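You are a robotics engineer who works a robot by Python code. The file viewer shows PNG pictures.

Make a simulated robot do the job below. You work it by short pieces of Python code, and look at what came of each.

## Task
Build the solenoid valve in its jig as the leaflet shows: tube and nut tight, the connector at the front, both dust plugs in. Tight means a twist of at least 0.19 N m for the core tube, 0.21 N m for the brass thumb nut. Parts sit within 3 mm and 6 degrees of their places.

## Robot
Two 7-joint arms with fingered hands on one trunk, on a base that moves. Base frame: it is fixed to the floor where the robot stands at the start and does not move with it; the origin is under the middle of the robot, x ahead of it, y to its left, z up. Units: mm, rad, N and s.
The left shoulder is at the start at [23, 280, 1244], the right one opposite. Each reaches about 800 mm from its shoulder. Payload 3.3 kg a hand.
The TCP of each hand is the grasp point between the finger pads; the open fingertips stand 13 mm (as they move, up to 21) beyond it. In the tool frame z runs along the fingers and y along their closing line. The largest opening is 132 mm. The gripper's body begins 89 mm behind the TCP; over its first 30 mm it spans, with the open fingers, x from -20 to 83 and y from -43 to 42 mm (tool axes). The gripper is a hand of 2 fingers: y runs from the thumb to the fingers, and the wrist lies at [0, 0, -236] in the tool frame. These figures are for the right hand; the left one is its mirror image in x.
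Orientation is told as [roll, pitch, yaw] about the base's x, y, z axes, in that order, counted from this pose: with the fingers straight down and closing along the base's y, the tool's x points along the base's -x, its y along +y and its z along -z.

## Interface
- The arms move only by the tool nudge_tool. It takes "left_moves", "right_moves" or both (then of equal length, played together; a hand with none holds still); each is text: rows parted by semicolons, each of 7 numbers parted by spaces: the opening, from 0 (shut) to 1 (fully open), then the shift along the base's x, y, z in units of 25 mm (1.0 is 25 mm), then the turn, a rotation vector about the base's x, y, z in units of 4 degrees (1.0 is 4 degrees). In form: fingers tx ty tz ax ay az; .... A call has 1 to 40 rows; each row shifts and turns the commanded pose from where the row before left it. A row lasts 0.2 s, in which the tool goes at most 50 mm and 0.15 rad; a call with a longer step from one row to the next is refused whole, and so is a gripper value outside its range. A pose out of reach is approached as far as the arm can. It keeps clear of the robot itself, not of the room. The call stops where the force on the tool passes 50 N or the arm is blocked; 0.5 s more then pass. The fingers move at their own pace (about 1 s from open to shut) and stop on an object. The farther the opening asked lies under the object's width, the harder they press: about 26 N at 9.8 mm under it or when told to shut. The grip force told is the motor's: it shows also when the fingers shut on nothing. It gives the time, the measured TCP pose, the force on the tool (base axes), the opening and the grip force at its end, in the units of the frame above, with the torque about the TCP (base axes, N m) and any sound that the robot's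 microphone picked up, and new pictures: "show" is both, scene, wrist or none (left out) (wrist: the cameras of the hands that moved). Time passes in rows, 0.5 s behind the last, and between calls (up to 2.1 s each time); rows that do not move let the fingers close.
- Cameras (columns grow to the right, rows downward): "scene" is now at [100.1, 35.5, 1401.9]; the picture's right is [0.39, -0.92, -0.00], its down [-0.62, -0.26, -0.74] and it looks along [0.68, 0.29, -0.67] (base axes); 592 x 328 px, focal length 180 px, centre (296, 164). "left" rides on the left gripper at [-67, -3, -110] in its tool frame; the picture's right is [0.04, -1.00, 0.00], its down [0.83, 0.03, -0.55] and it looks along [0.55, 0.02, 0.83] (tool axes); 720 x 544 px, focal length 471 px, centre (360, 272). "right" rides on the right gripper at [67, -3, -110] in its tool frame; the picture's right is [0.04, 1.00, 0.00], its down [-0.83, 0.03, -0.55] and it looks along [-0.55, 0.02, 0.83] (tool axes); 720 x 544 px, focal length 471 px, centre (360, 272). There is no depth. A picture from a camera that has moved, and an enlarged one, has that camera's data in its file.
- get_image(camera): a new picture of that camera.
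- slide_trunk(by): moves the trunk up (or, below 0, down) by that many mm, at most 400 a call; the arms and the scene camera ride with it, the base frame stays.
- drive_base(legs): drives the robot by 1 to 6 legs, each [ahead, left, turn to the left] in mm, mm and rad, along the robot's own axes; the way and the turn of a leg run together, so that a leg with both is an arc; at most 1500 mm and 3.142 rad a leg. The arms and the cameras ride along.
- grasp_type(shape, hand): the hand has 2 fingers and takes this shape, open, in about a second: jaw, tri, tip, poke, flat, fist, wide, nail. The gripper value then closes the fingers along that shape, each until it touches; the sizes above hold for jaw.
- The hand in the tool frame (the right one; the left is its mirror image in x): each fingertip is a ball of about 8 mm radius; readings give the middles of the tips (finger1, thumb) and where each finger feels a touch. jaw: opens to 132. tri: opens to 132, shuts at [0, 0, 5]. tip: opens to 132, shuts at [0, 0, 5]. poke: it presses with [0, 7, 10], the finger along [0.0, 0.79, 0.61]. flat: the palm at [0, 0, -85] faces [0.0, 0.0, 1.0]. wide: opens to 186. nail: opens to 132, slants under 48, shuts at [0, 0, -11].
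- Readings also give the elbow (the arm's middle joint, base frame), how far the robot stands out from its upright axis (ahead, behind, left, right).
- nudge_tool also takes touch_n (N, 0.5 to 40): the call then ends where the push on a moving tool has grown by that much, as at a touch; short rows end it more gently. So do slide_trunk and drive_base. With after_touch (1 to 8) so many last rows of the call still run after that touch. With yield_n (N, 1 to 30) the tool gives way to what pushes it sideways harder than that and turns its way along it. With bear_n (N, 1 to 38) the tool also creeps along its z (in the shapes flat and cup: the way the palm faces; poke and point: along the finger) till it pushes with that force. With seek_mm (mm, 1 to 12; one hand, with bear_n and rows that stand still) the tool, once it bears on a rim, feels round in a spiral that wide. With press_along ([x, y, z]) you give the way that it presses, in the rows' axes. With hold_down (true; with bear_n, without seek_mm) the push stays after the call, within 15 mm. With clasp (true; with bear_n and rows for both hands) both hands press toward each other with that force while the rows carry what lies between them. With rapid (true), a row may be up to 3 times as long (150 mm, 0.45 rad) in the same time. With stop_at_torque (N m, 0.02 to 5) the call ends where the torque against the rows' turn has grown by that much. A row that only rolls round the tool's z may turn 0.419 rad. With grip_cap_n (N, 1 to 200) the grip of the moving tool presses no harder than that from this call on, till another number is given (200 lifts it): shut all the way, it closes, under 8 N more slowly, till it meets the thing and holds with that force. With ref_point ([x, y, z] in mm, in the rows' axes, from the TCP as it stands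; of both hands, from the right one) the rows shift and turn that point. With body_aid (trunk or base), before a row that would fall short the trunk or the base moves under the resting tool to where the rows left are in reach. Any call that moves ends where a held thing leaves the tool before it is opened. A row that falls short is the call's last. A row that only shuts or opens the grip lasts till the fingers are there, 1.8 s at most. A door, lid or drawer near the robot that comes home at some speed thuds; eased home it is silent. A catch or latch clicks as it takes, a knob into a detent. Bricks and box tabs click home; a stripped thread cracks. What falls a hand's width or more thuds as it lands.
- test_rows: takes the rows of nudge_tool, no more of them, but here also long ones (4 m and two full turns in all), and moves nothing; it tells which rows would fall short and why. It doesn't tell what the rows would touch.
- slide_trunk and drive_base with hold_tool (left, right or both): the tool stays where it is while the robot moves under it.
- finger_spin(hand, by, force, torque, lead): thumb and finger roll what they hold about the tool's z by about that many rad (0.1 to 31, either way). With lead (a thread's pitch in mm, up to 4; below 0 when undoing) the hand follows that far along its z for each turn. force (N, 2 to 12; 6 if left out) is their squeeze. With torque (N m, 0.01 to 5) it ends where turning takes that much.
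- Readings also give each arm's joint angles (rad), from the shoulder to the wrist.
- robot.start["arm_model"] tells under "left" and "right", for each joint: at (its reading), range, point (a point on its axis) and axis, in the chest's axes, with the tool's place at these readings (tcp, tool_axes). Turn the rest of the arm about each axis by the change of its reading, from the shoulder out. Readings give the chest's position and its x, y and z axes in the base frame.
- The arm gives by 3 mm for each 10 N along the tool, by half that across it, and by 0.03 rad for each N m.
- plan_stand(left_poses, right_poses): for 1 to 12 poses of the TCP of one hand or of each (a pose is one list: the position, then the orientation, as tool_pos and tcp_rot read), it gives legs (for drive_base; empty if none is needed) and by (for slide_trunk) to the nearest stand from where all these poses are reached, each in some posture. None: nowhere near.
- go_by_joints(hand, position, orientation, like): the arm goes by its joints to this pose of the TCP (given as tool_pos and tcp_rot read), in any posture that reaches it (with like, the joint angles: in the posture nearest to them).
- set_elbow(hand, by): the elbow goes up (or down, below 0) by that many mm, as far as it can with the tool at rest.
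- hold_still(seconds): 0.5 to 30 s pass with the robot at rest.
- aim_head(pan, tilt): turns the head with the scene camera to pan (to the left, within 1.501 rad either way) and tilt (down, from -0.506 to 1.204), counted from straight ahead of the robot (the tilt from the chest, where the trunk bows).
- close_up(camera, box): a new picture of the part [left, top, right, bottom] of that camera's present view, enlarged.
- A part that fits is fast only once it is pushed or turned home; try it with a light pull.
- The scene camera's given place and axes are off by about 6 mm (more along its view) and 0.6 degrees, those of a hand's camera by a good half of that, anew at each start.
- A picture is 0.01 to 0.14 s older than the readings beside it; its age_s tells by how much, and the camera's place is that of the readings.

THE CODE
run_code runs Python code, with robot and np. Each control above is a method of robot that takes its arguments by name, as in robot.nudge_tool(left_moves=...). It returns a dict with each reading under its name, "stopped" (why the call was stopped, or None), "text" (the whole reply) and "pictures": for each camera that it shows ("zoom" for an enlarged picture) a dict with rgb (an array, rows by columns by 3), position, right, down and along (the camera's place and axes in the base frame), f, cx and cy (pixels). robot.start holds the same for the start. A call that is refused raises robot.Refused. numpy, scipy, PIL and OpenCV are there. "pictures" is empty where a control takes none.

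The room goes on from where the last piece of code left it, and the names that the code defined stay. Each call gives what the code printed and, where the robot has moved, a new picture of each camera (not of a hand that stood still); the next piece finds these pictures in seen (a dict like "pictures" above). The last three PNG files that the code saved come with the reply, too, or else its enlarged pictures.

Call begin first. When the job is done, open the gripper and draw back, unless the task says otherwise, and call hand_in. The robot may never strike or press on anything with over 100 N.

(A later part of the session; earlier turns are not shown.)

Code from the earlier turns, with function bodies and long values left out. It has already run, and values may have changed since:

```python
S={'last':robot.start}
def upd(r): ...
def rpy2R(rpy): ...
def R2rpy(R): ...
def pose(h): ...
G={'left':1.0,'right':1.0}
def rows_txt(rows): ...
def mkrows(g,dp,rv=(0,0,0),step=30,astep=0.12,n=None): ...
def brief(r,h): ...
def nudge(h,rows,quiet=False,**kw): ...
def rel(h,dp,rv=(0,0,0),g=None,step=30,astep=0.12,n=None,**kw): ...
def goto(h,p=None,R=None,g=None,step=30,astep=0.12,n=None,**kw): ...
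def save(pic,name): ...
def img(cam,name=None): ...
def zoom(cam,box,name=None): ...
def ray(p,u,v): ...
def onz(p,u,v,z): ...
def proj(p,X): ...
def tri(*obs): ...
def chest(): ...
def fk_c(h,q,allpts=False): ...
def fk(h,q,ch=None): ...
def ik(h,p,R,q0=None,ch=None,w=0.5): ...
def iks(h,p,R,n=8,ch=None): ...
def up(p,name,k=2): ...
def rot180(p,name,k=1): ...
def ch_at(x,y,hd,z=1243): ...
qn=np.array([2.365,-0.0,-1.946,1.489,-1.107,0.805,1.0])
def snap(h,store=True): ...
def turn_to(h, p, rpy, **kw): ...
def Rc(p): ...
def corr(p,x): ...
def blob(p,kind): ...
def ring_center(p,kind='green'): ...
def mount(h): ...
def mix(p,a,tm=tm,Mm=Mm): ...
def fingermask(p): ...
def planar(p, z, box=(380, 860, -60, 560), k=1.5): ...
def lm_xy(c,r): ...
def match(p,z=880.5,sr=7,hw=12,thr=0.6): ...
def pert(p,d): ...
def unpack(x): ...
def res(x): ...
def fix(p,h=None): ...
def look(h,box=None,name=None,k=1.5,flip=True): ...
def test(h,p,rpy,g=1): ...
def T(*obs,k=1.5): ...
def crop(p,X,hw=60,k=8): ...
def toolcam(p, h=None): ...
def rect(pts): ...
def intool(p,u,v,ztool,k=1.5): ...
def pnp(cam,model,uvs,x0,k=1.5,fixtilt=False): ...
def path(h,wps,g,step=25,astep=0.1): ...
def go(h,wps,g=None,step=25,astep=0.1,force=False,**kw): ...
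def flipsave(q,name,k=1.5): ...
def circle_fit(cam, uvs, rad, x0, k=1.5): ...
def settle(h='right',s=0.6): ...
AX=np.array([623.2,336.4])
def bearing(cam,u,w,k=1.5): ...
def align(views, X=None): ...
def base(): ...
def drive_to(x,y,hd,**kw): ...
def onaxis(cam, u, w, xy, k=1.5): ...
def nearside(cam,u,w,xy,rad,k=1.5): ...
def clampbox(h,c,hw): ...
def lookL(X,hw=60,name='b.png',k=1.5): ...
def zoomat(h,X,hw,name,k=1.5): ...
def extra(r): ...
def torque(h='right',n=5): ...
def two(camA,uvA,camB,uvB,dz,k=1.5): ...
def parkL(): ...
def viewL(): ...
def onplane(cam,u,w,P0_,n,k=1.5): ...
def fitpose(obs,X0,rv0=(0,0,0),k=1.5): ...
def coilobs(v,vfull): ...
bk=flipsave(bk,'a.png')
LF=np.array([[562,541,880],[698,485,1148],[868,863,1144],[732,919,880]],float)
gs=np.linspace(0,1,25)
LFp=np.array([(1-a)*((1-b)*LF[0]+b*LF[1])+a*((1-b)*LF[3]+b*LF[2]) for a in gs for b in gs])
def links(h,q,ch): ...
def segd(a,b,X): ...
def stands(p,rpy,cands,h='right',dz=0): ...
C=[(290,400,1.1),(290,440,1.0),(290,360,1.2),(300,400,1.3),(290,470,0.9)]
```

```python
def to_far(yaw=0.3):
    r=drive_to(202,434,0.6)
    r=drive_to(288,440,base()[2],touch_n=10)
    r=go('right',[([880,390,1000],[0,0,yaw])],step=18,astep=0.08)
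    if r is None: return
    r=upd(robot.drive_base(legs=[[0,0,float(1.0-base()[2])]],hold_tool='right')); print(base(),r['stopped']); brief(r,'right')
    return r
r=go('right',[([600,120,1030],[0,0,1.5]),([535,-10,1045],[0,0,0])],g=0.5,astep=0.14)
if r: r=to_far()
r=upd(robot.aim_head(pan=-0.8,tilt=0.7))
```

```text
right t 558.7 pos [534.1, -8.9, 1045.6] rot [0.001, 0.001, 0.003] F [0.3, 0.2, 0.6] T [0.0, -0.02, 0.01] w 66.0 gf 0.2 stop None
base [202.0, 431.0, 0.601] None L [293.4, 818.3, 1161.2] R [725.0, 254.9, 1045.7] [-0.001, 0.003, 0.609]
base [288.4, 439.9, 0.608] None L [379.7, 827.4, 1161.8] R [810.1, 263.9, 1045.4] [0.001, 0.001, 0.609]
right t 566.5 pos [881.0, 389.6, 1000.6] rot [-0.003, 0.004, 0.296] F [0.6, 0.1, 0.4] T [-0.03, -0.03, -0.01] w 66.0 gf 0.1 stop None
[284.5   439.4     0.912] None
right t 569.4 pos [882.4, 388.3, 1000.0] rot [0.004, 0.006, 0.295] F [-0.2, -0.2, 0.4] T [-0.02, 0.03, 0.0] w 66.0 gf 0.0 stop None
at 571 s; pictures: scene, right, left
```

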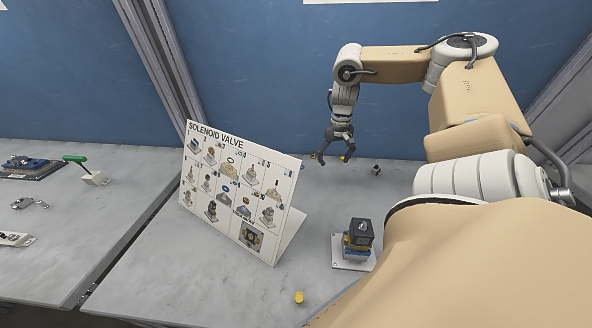

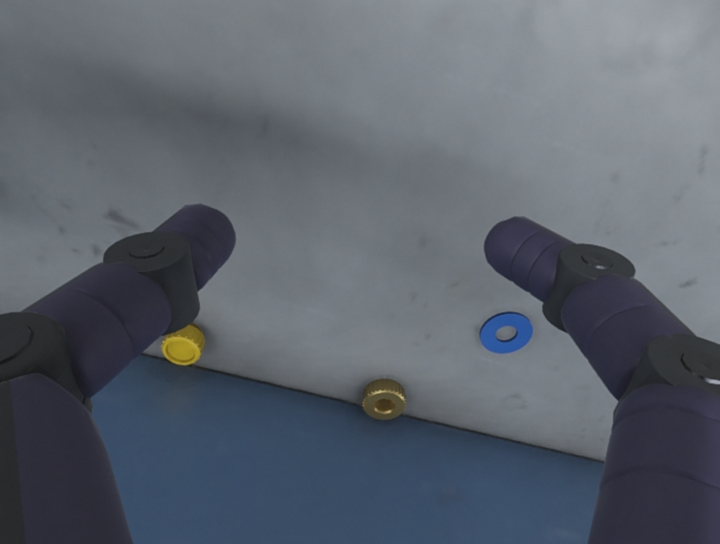

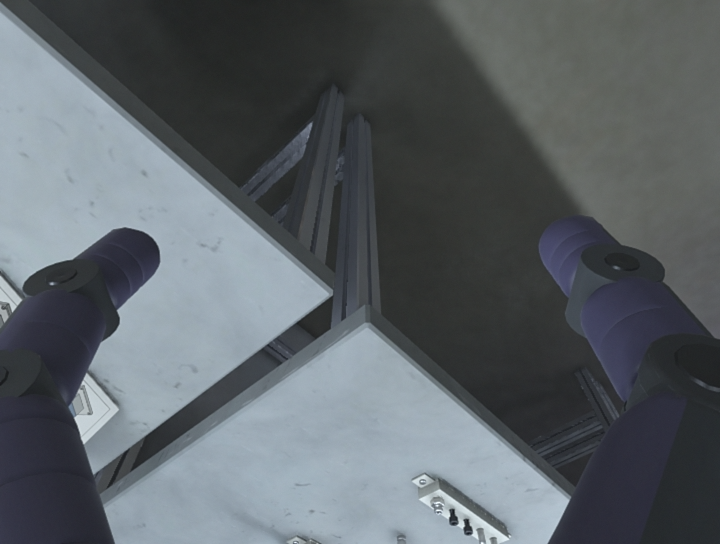

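```python
print(S['last']['text'][-700:])
r=go('right',[([915,490,965],[0,0,0.3])],g=0.5,step=15); settle()
w1=zoomat('right',[972,517,881],70,'a.png')
n1=zoomat('right',[1047,465,886],70,'b.png')
r=upd(robot.aim_head(pan=-0.9,tilt=-0.05)); up(r['pictures']['scene'],'c.png')
r=upd(robot.aim_head(pan=-0.8,tilt=0.7))
```

```text
: [36.2, 822.3, 1463.4]
right_tool_pos: [882.4, 388.2, 1000.1]
right_tcp_rot: [0.002, 0.006, 0.295]
right_ft_force: [0.0, -0.8, 0.3]
right_wrist_torque: [-0.01, -0.01, -0.01]
right_gripper_width: 66.0
right_gripper_force: 0.0
right_shape: jaw
right_fingertips: [[-0.2, 41.0, 5.6], [-0.5, -41.7, 5.5]]
right_joint angles: [2.389, 1.189, -2.396, 1.754, -1.461, 0.258, 1.075]
right_elbow: [792.9, 205.7, 1319.7]
trunk travel left (down, up): [-525.0, 236.0]
robot x, y, heading: [284.5, 439.4, 0.912]
stands out: [376.0, 306.0, 500.0, 614.0]
chest position: [289.8, 441.6, 1242.7]
chest axes: [[0.6132, 0.7898, -0.0173], [-0.7899, 0.6133, 0.0011], [0.0115, 0.0131, 0.9998]]
head pan, tilt: [-0.799, 0.7]
right t 572.7 pos [914.5, 491.7, 964.0] rot [-0.003, 0.004, 0.303] F [0.0, 0.2, -0.2] T [0.01, -0.02, 0.01] w 66.0 gf 0.1 stop None
at 576 s; pictures: scene, right, a.png, b.png, c.png
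```

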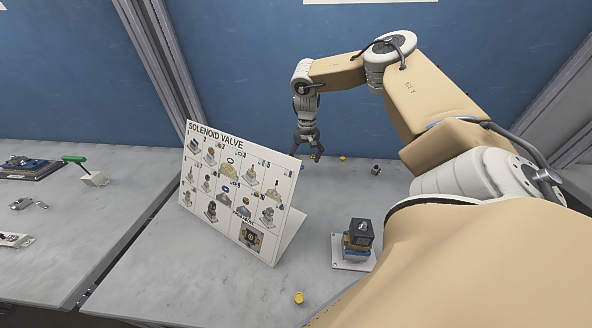

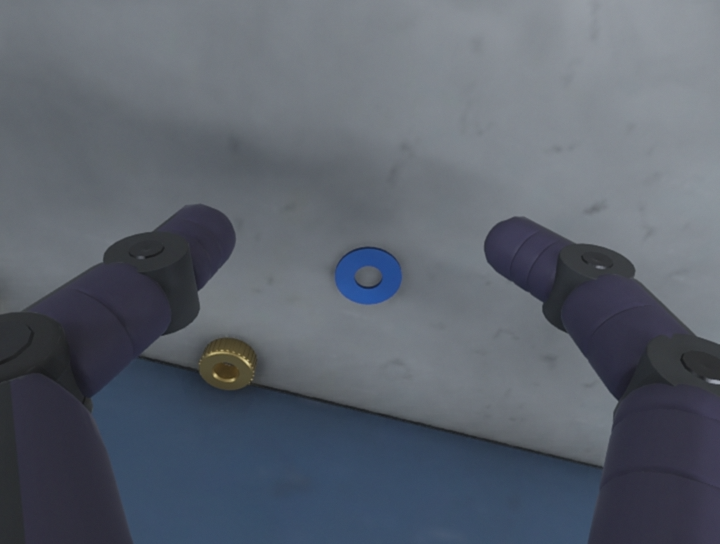

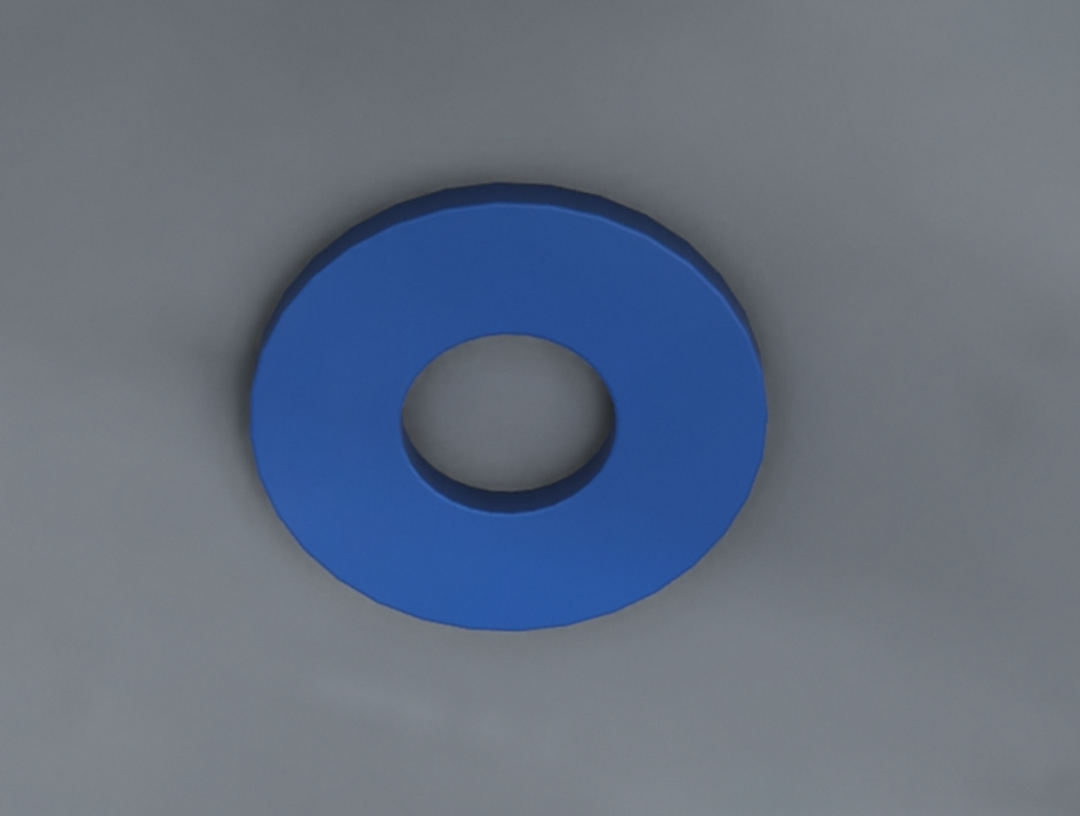

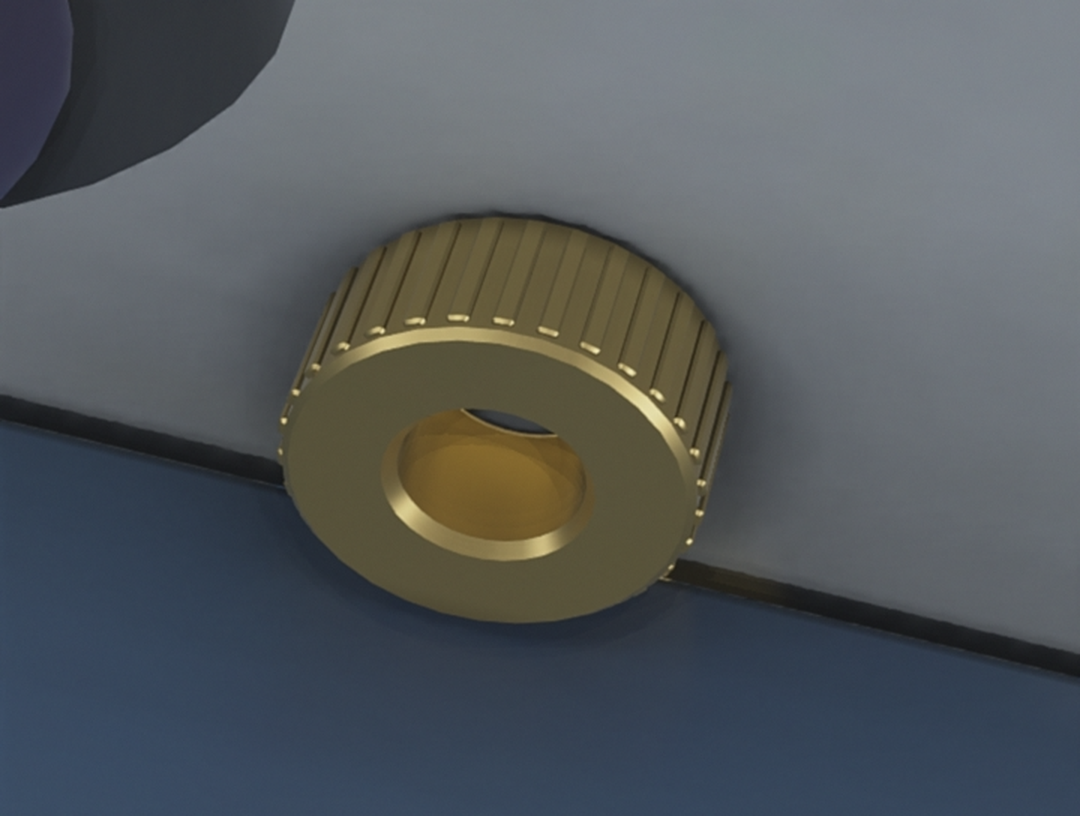

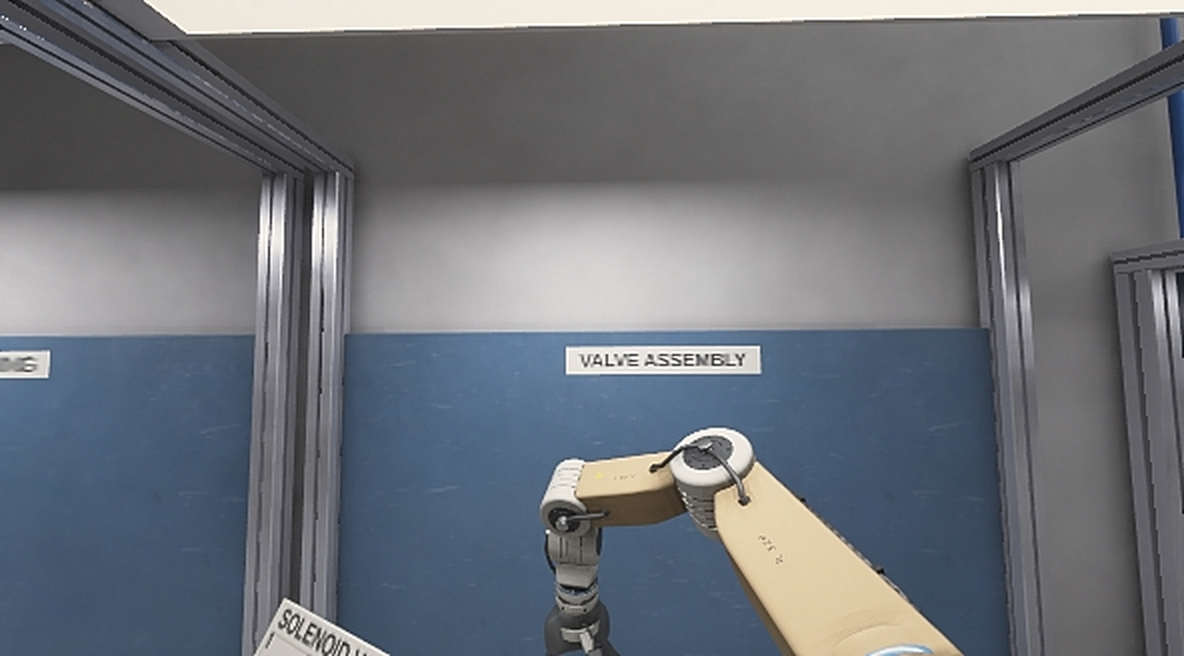

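```python
W_=onz(w1,508.5/1.5,422/1.5,882); print(W_,np.linalg.norm(onz(w1,250/1.5,413/1.5,882)-onz(w1,767/1.5,422/1.5,882)),np.linalg.norm(onz(w1,401/1.5,420/1.5,882)-onz(w1,617/1.5,424/1.5,882)))
print(nearside(w1,515,183,W_,15.3),nearside(w1,515,204,W_,15.3))
N_=onz(n1,490/1.5,483/1.5,894); print(N_,np.linalg.norm(onz(n1,283/1.5,455/1.5,893)-onz(n1,698/1.5,510/1.5,893)),nearside(n1,520,218,N_,14.3),nearside(n1,497,330,N_,14.3), onz(n1,100/1.5,437/1.5,880),onz(n1,1000/1.5,665/1.5,880))
r=upd(robot.grasp_type(shape='nail',hand='right')); G['right']=1
r=nudge('right',[[41/132,0,0,0,0,0,0]]*2)
r=go('right',[([W_[0],W_[1],915],[0,0,0.3]),([W_[0],W_[1],887],[0,0,0.3])],step=10,touch_n=4); r=settle(); brief(r,'right'); print(r['right_joint angles'])
v=look('right',[240,160,480,341],'a.png')
```

```text
[972.831 515.093 882.   ] 32.34248356695178 13.524177444561838
878.6 881.1
[1046.675  463.054  894.   ] 28.032619724422034 883.7 894.3 [1067.129  435.062  880.   ] [1067.78   502.844  880.   ]
right t 580.7 pos [914.1, 491.8, 964.2] rot [-0.001, 0.003, 0.303] F [-0.8, 0.4, 0.2] T [0.02, -0.02, 0.03] w 40.1 gf 0.1 stop None
right t 586.1 pos [973.1, 514.0, 887.4] rot [-0.004, -0.008, 0.299] F [0.8, 0.1, -0.1] T [-0.01, -0.01, 0.0] w 40.1 gf 0.0 stop None
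right t 586.7 pos [973.0, 514.0, 887.5] rot [-0.003, -0.005, 0.297] F [-0.8, -0.2, 0.3] T [0.03, 0.02, 0.01] w 40.1 gf 0.1 stop None
[1.67, 0.579, -2.354, 0.681, -1.103, 0.593, 0.836]
at 587 s; pictures: scene, right, a.png
```

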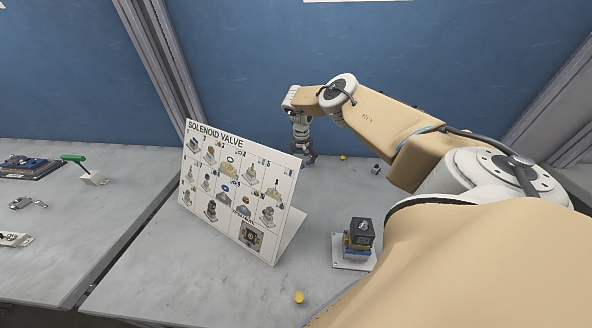

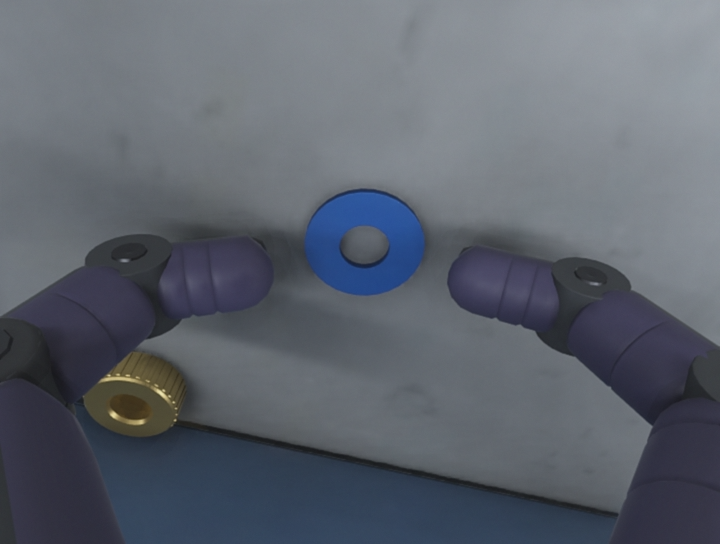

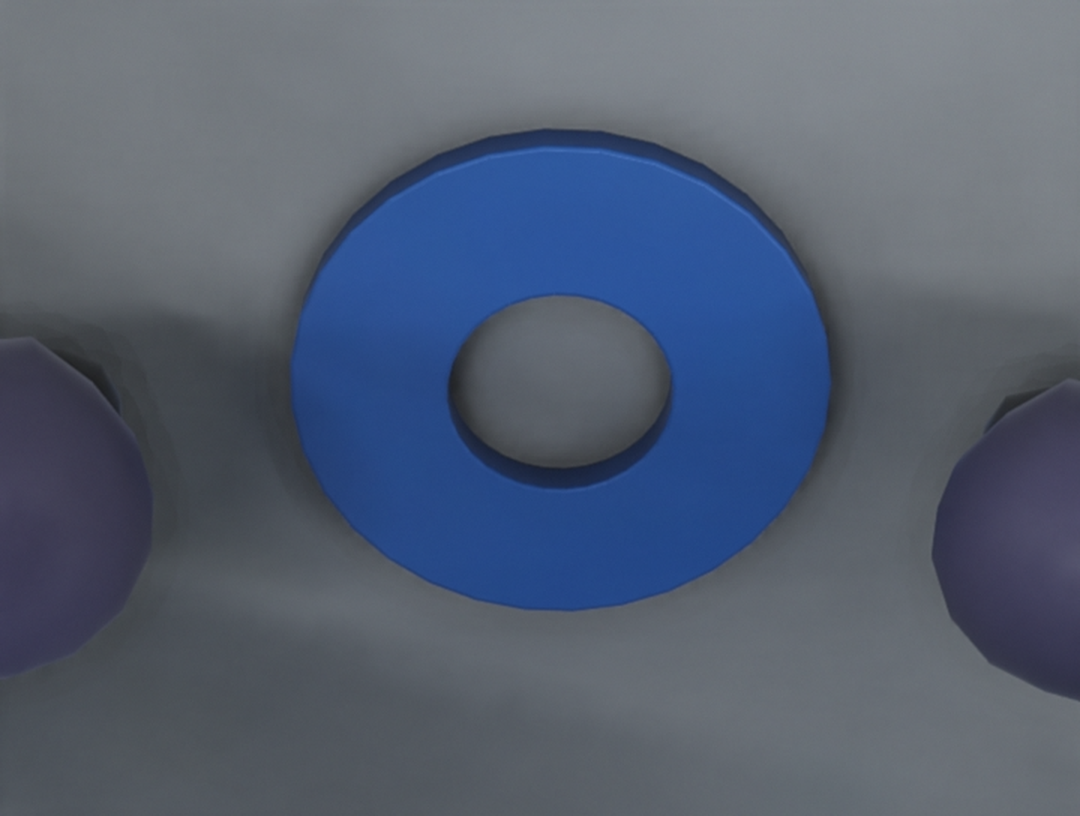

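```python
P,R=pose('right'); a=intool(v,560.5,391,4.9); tm_=intool(v,542,527,-11); print(a,tm_)
d=R@np.r_[(a-tm_)[:2],0]; print(d)
r=rel('right',[d[0]*0.8,d[1]*0.8,-4],n=2)
r=nudge('right',[[G['right'],0,0,0,0,0,0]]*10,bear_n=3); print(r.get('right_touch'),r['right_fingertips'],r.get('right_mean force'))
v=look('right',[240,160,480,341],'a.png')
```

```text
[-0.928  0.443  4.9  ] [ -0.148  -0.682 -11.   ]
[0.417 1.304 0.001]
right t 587.3 pos [972.0, 514.8, 884.0] rot [-0.003, -0.003, 0.297] F [-0.4, 0.3, -0.2] T [-0.02, -0.02, 0.0] w 40.1 gf 0.0 stop None
right t 589.8 pos [973.0, 515.2, 877.0] rot [-0.001, -0.005, 0.297] F [-0.9, 0.1, 3.9] T [0.03, 0.02, -0.01] w 41.0 gf 0.0 stop None
[[2.4, 24.2, -2.8], [0.3, -28.1, -2.8]] [[0.3, 28.3, -11.2], [0.0, -28.8, -11.9]] [-0.3, 0.14, 1.22]
at 590 s; pictures: scene, right, a.png
```

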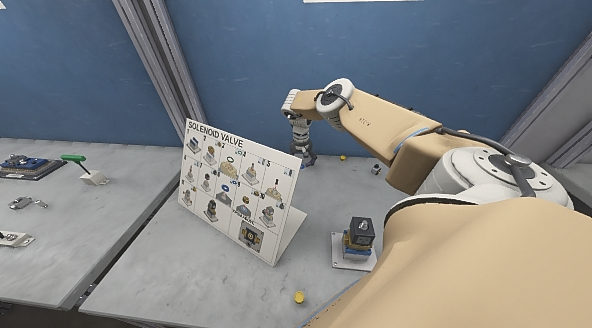

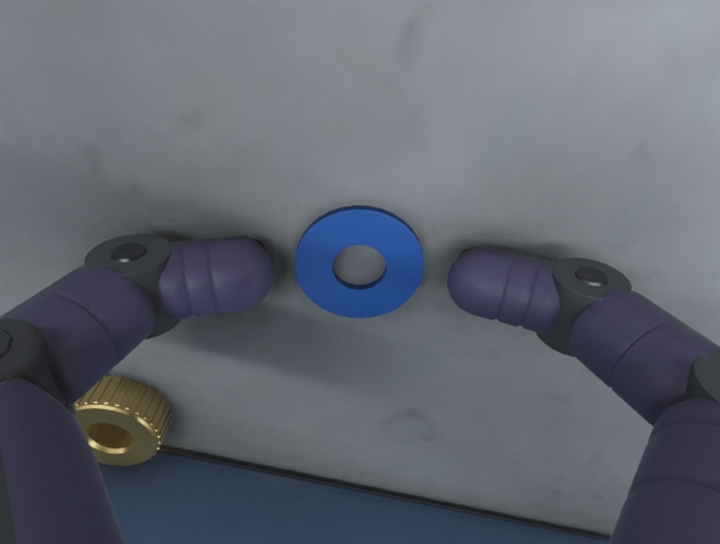

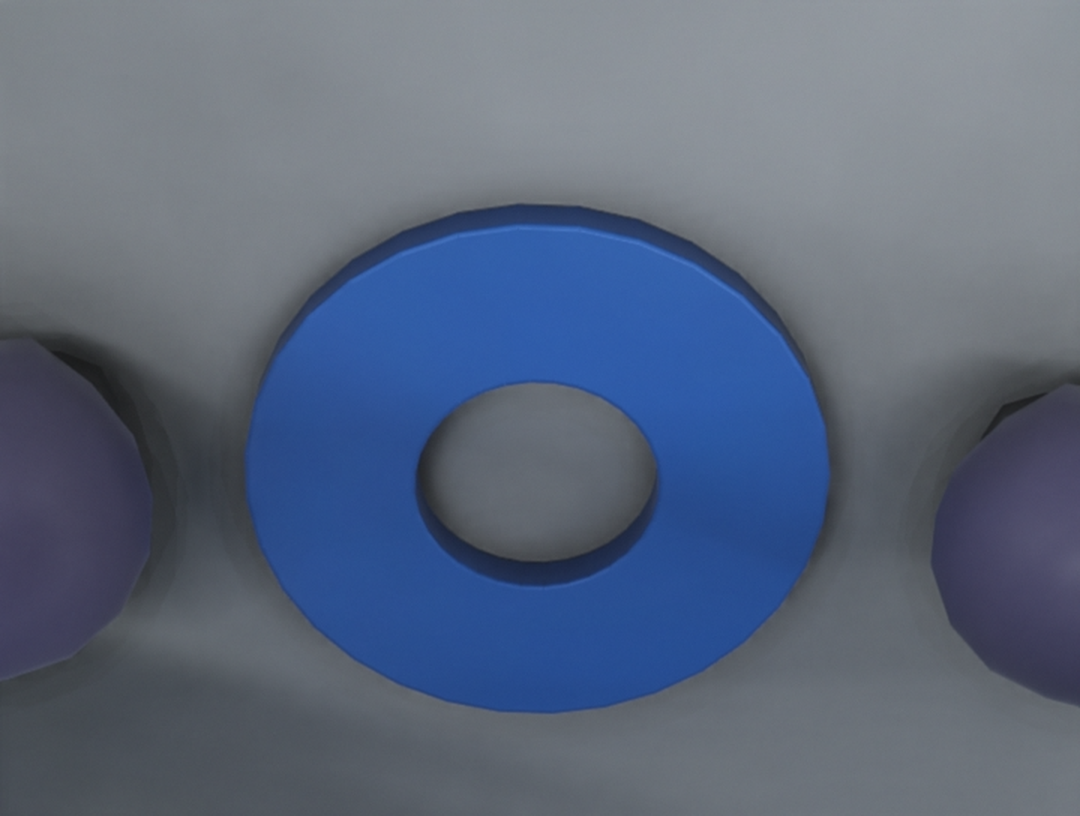

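```python
print(intool(v,537.5,484,-5.5))
r=nudge('right',[[G['right'],0,0,0,0,0,0]]*4+[[0,0,0,0,0,0,0]]*8,bear_n=3,grip_cap_n=5); print(r.get('right_touch'),r['right_fingertips'],r.get('right_mean force'))
v=look('right',[240,160,480,341],'a.png')
r=rel('right',[0,0,24],step=8); r=settle(); print(r.get('right_touch'),r['right_fingertips'])
v=look('right',[240,160,480,341],'b.png')
```

```text
[-0.956 -0.912 -5.5  ]
right t 592.4 pos [972.8, 515.0, 877.0] rot [-0.004, -0.005, 0.297] F [-0.3, -0.6, 1.8] T [-0.02, -0.02, 0.0] w 25.1 gf 5.6 stop None
[[0.5, 14.3, -4.5], [-1.7, -18.2, -4.6]] [[-0.4, 19.4, -10.9], [0.2, -22.7, -12.4]] [-0.05, 0.0, 2.9]
right t 593.5 pos [973.1, 514.5, 899.3] rot [-0.002, -0.008, 0.297] F [-0.4, -0.5, 0.7] T [-0.01, 0.02, 0.02] w 24.5 gf 5.1 stop None
[[2.0, 14.0, -4.2], [-3.0, -17.9, -3.7]] [[-0.4, 19.4, -10.9], [0.3, -23.0, -11.2]]
at 594 s; pictures: scene, right, a.png, b.png
```

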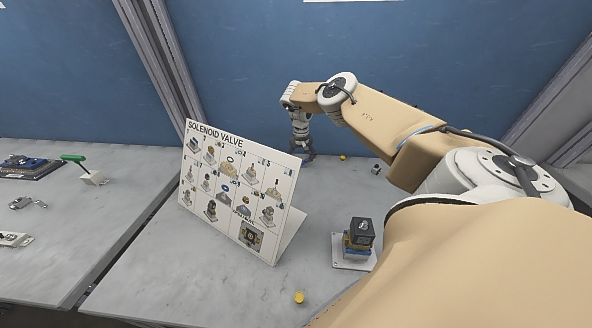

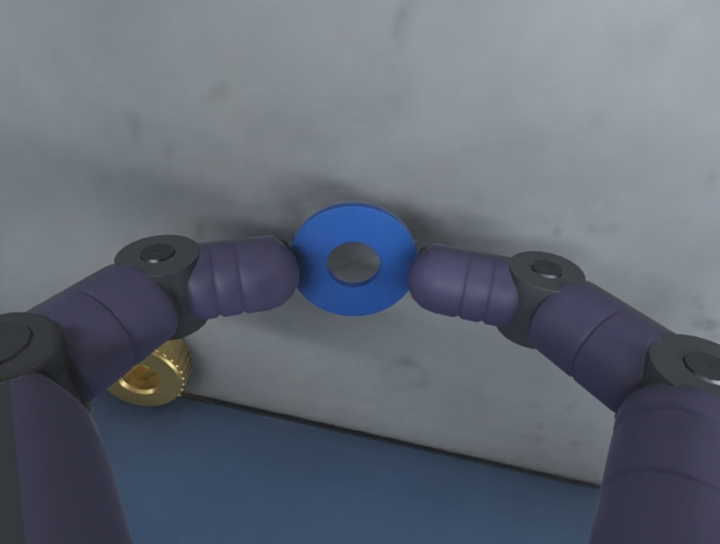

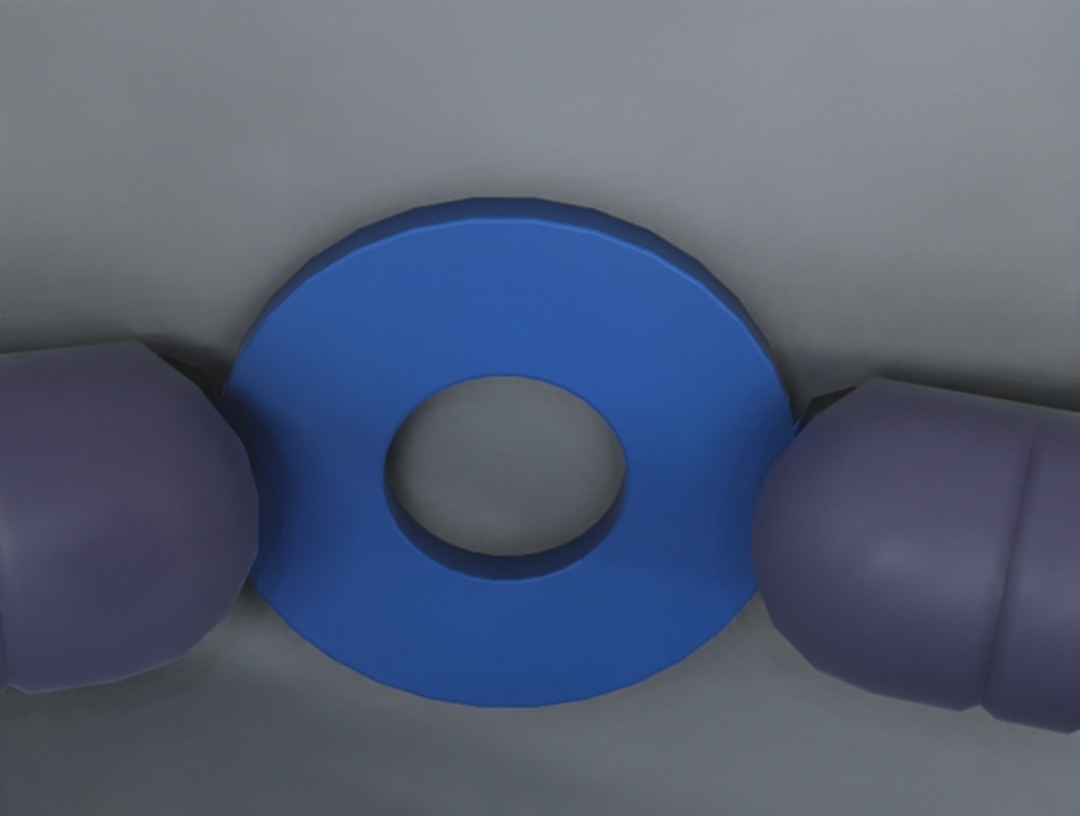

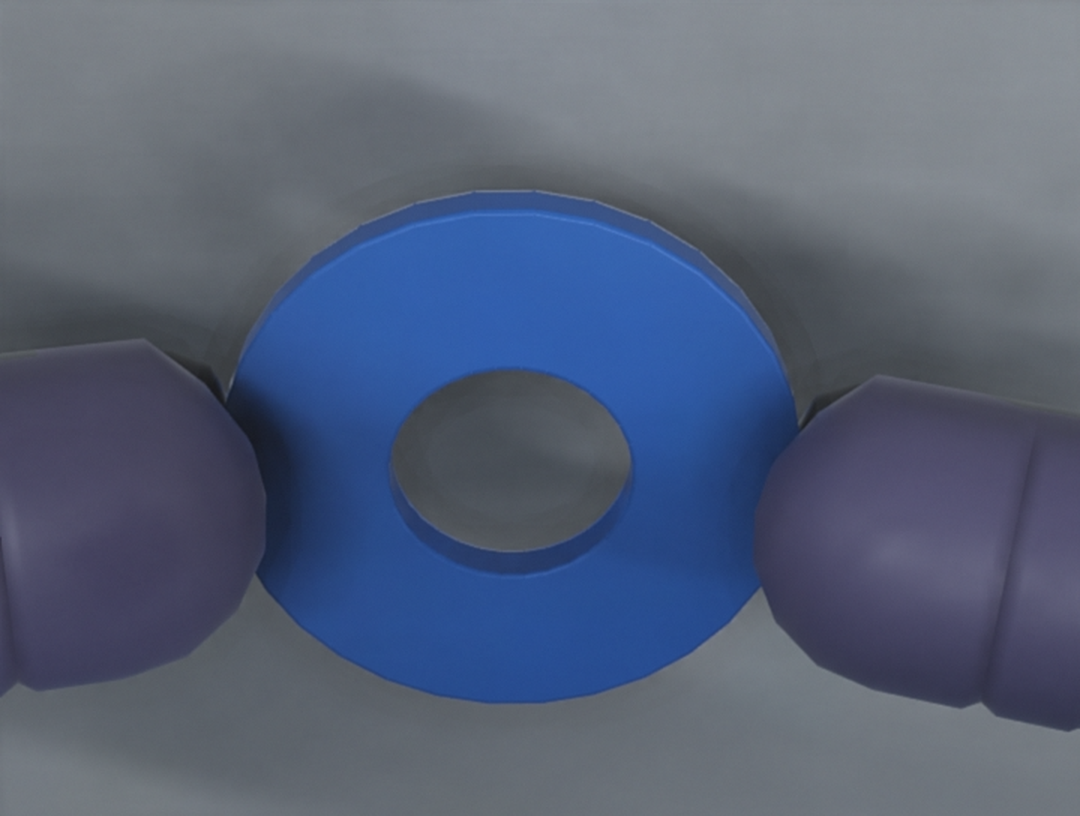

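```python
def from_far(yaw=0.3):
    r=go('right',[([930,460,965],[0,0,yaw]),([885,395,1000],[0,0,yaw])],step=14)
    if r is None: return
    r=upd(robot.drive_base(legs=[[0,0,float(0.6-base()[2])]])); print(base(),r['stopped']); brief(r,'right')
    r=drive_to(202,434,base()[2])
    r=upd(robot.drive_base(legs=[[0,0,float(-base()[2])]])); print(base(),r['stopped']); brief(r,'right')
    return r
r=from_far()
r=upd(robot.aim_head(pan=-0.3,tilt=0.8))
r=viewL()
r=go('right',[([570,60,1010],[0,0,-0.3]),([600,190,1050],[0,0,-0.1]),([622.5,338,1045],[0,0,0])],step=15,astep=0.07); r=settle(); brief(r,'right')
v=look('right',[240,140,480,321],'a.png')
lv=lookL([623,337,1030],80,'b.png')
```

```text
right t 597.4 pos [884.9, 395.2, 999.2] rot [-0.001, -0.003, 0.302] F [0.2, -0.2, -0.3] T [-0.04, 0.01, 0.02] w 24.5 gf 4.9 stop None
[286.8   437.8     0.595] None
right t 598.8 pos [840.9, 212.2, 999.9] rot [0.0, -0.001, -0.009] F [0.8, 0.7, -0.3] T [0.01, -0.01, 0.03] w 24.5 gf 4.6 stop None
base [201.7, 436.4, 0.597] None L [296.8, 821.2, 1162.9] R [756.2, 208.1, 1000.4] [0.002, -0.003, -0.009]
[201.9   431.1    -0.006] None
right t 602.4 pos [532.3, -67.0, 999.3] rot [0.0, -0.002, -0.611] F [0.6, 0.5, 0.7] T [0.01, -0.02, -0.01] w 24.9 gf 4.9 stop None
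left t 607.7 pos [516.1, 445.2, 988.4] rot [0.0, 0.512, 2.39] F [0.1, 0.3, -0.9] T [0.03, -0.01, 0.0] w 104.8 gf 0.1 stop None
right t 614.5 pos [622.2, 337.0, 1046.2] rot [0.004, -0.002, -0.003] F [0.0, 1.2, -0.5] T [0.01, -0.02, 0.01] w 24.2 gf 5.0 stop None
right t 615.1 pos [622.1, 336.8, 1046.2] rot [0.004, -0.002, -0.003] F [0.2, 0.8, 0.9] T [-0.01, 0.02, -0.02] w 24.2 gf 4.6 stop None
at 615 s; pictures: scene, right, left, a.png, b.png
```

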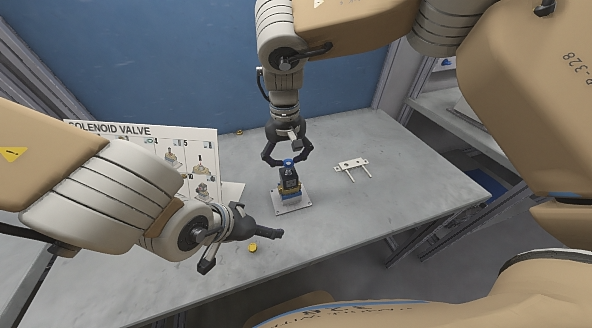

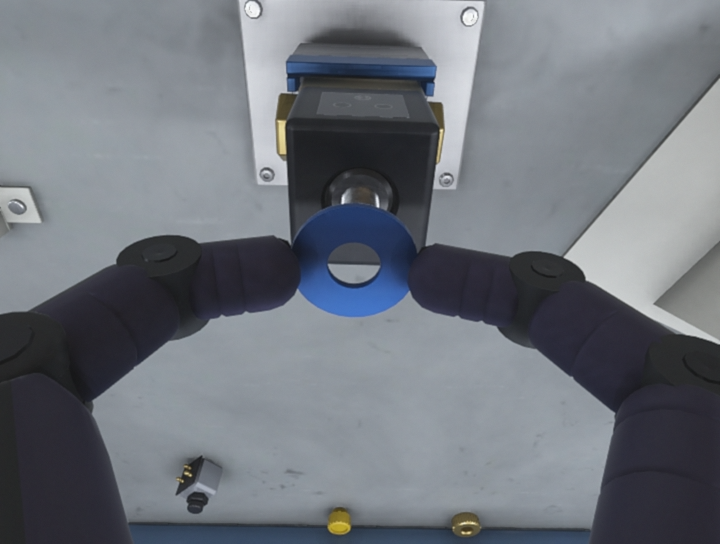

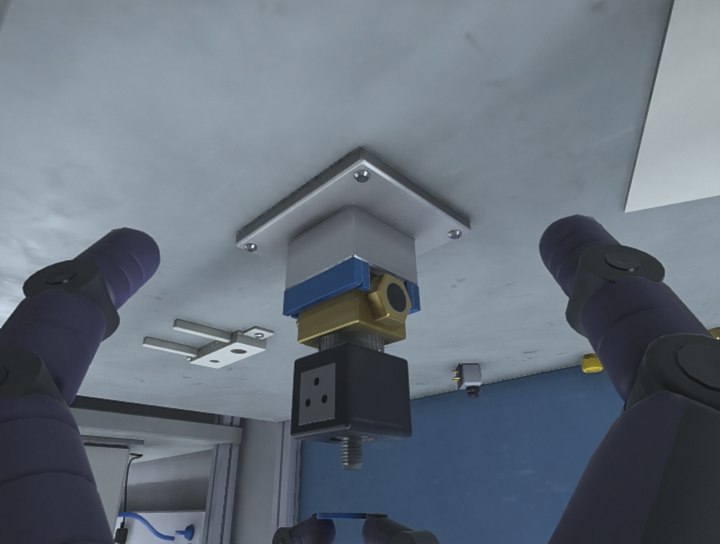

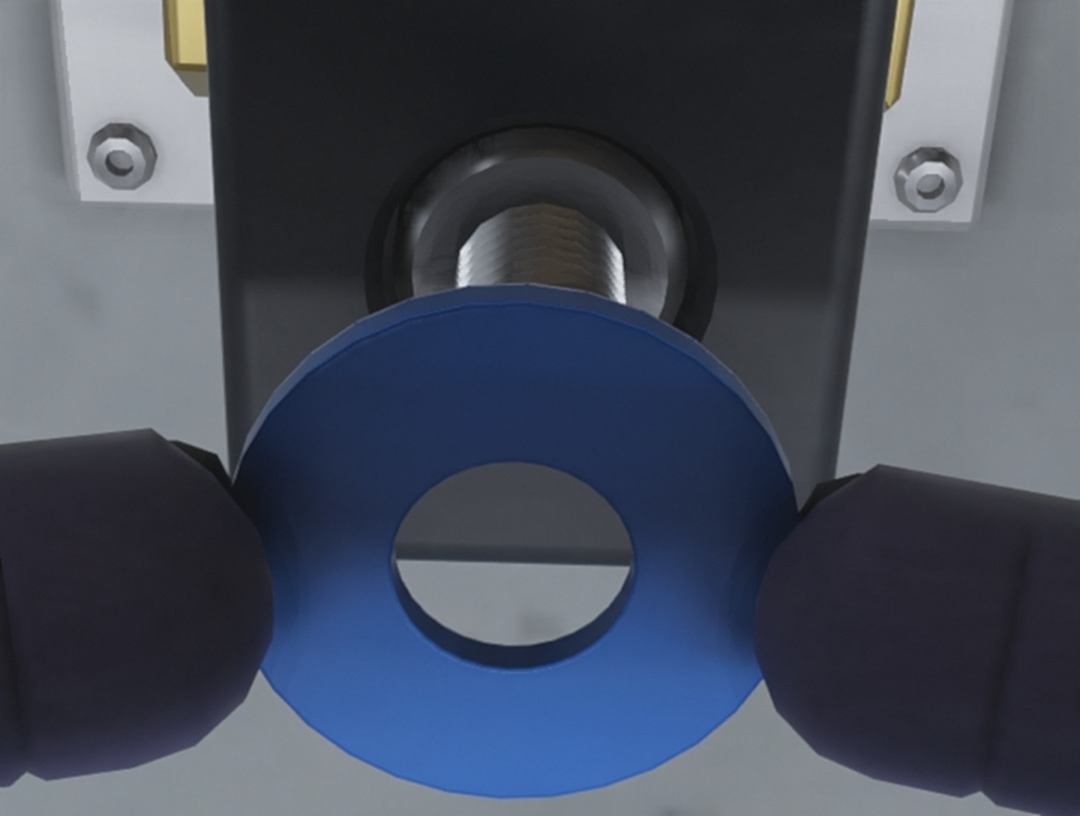

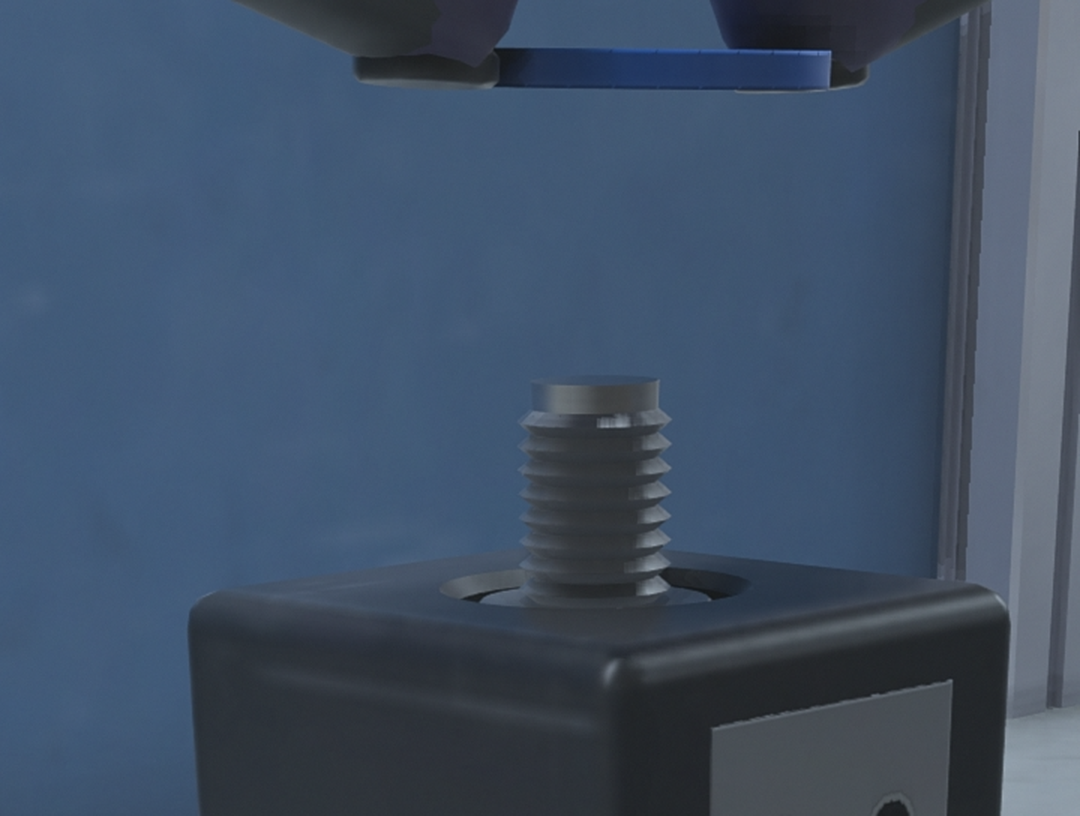

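```python
def centre_from_edge(cam,u,w,rad,side,X=None):
    # picture point of the centre of a round part, from one edge of its outline (side=+1: the right edge)
    X=AX if X is None else X; o,d=ray(cam,u/1.5,w/1.5); dist=np.linalg.norm(np.array(X)[:2]-o[:2])
    P_=o+d*dist/np.linalg.norm(d[:2]); rt=np.array([d[1],-d[0],0]); rt/=np.linalg.norm(rt)
    if rt@cam['right']<0: rt=-rt
    return proj(cam,P_-side*rad*rt)*1.5
cu=centre_from_edge(lv,830,70,16.1,1); print(cu)
d=align([(v,(513.5,566),(540,270)),(lv,cu,(596,380))]); print(d)
r=rel('right',[d[0],d[1],-19.5],n=4); r=settle(); brief(r,'right')
v=look('right',[240,140,480,321],'a.png')
lv=lookL([623,337,1030],80,'b.png')
```

```text
[612.355  74.904]
lateral offsets [1.56 1.46]
[0.493 1.583]
right t 616.4 pos [623.3, 339.1, 1026.1] rot [0.004, -0.002, -0.003] F [-1.0, 0.6, -0.8] T [-0.01, 0.04, -0.02] w 24.2 gf 4.7 stop None
right t 617.0 pos [622.8, 338.9, 1025.8] rot [0.004, -0.003, -0.003] F [-0.3, -0.3, 0.2] T [0.01, 0.0, -0.02] w 24.2 gf 4.8 stop None
at 617 s; pictures: scene, right, a.png, b.png
```

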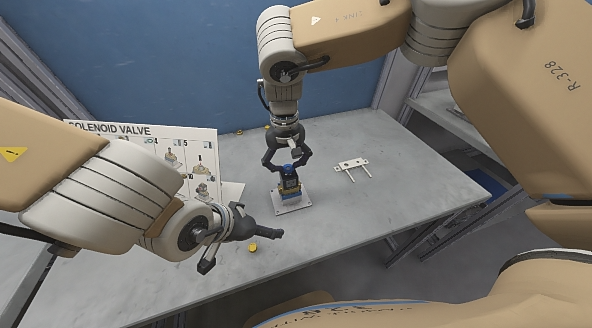

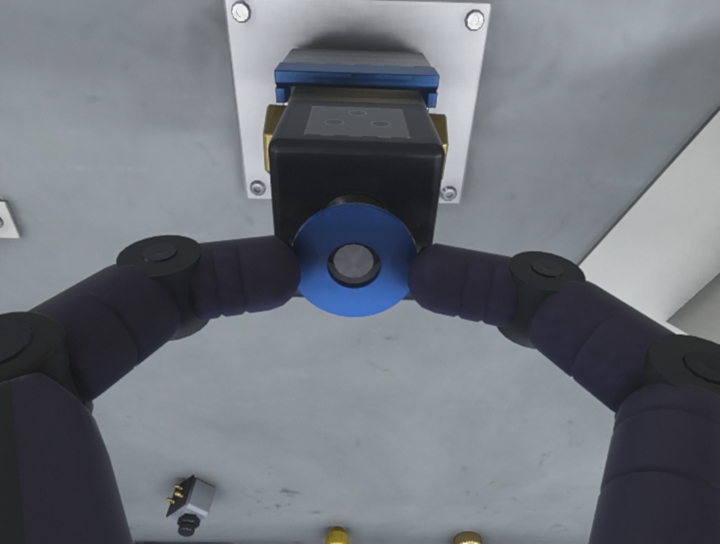

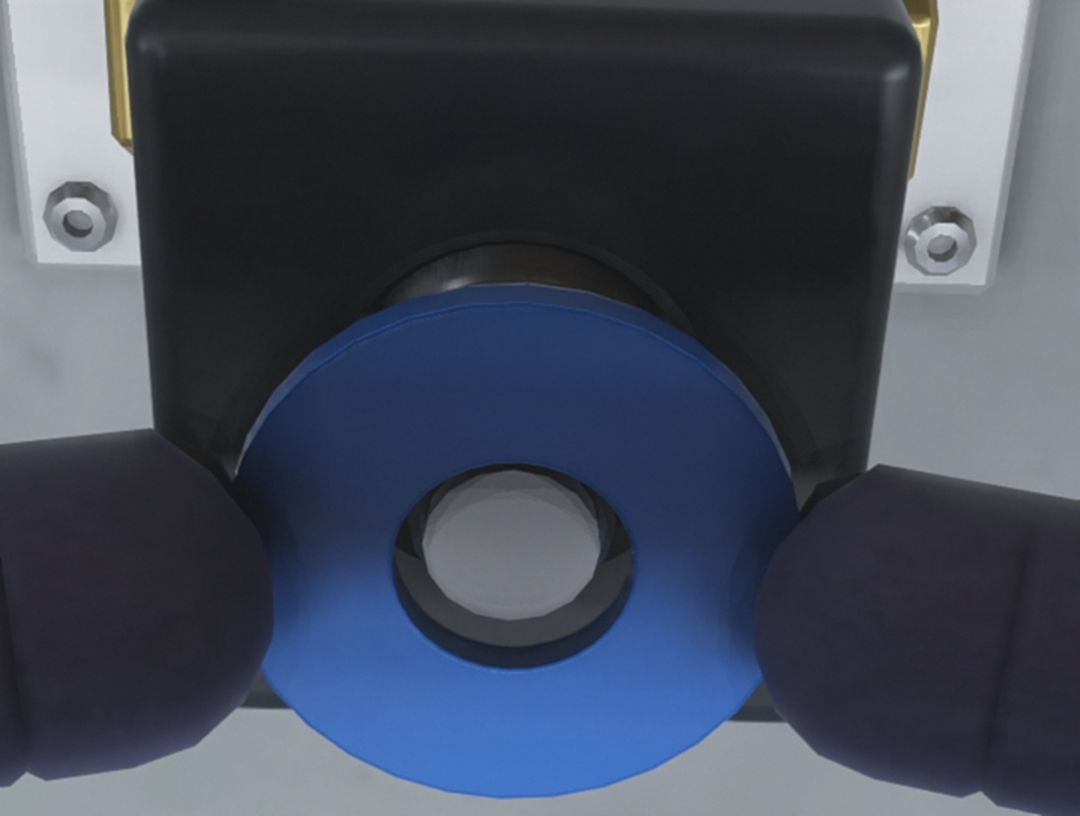

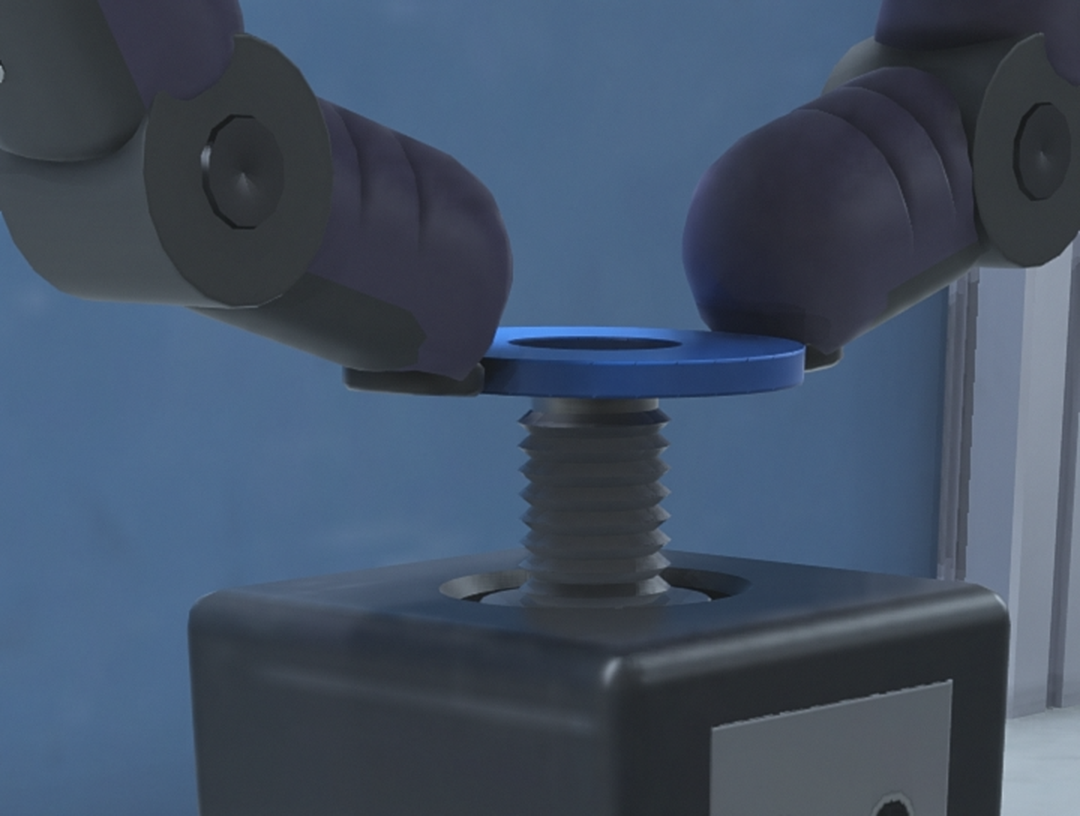

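```python
r=rel('right',[0,0,-19],step=1.2,touch_n=2); r=settle(); brief(r,'right'); print(r['right_mean force'],r.get('right_touch'))
v=look('right',[240,140,480,321],'a.png')
lv=lookL([623,337,1025],80,'b.png')
```

```text
right t 620.6 pos [623.4, 337.5, 1010.3] rot [0.004, -0.003, -0.003] F [-0.9, 0.5, 1.5] T [-0.01, -0.01, 0.02] w 23.3 gf 5.3 stop stopped in row 16 (right hand): the force on the tool changed by as much as was asked; the commanded pose now lies on the row's line, as far along as the tool got
right t 621.2 pos [623.0, 337.3, 1009.9] rot [0.004, -0.002, -0.003] F [-0.1, -0.7, 1.7] T [0.06, 0.03, -0.01] w 23.6 gf 4.4 stop None
[0.14, -0.4, 1.58] [[1.8, 14.3, -2.9], [-4.9, -17.1, -3.6]]
at 621 s; pictures: scene, right, a.png, b.png
```

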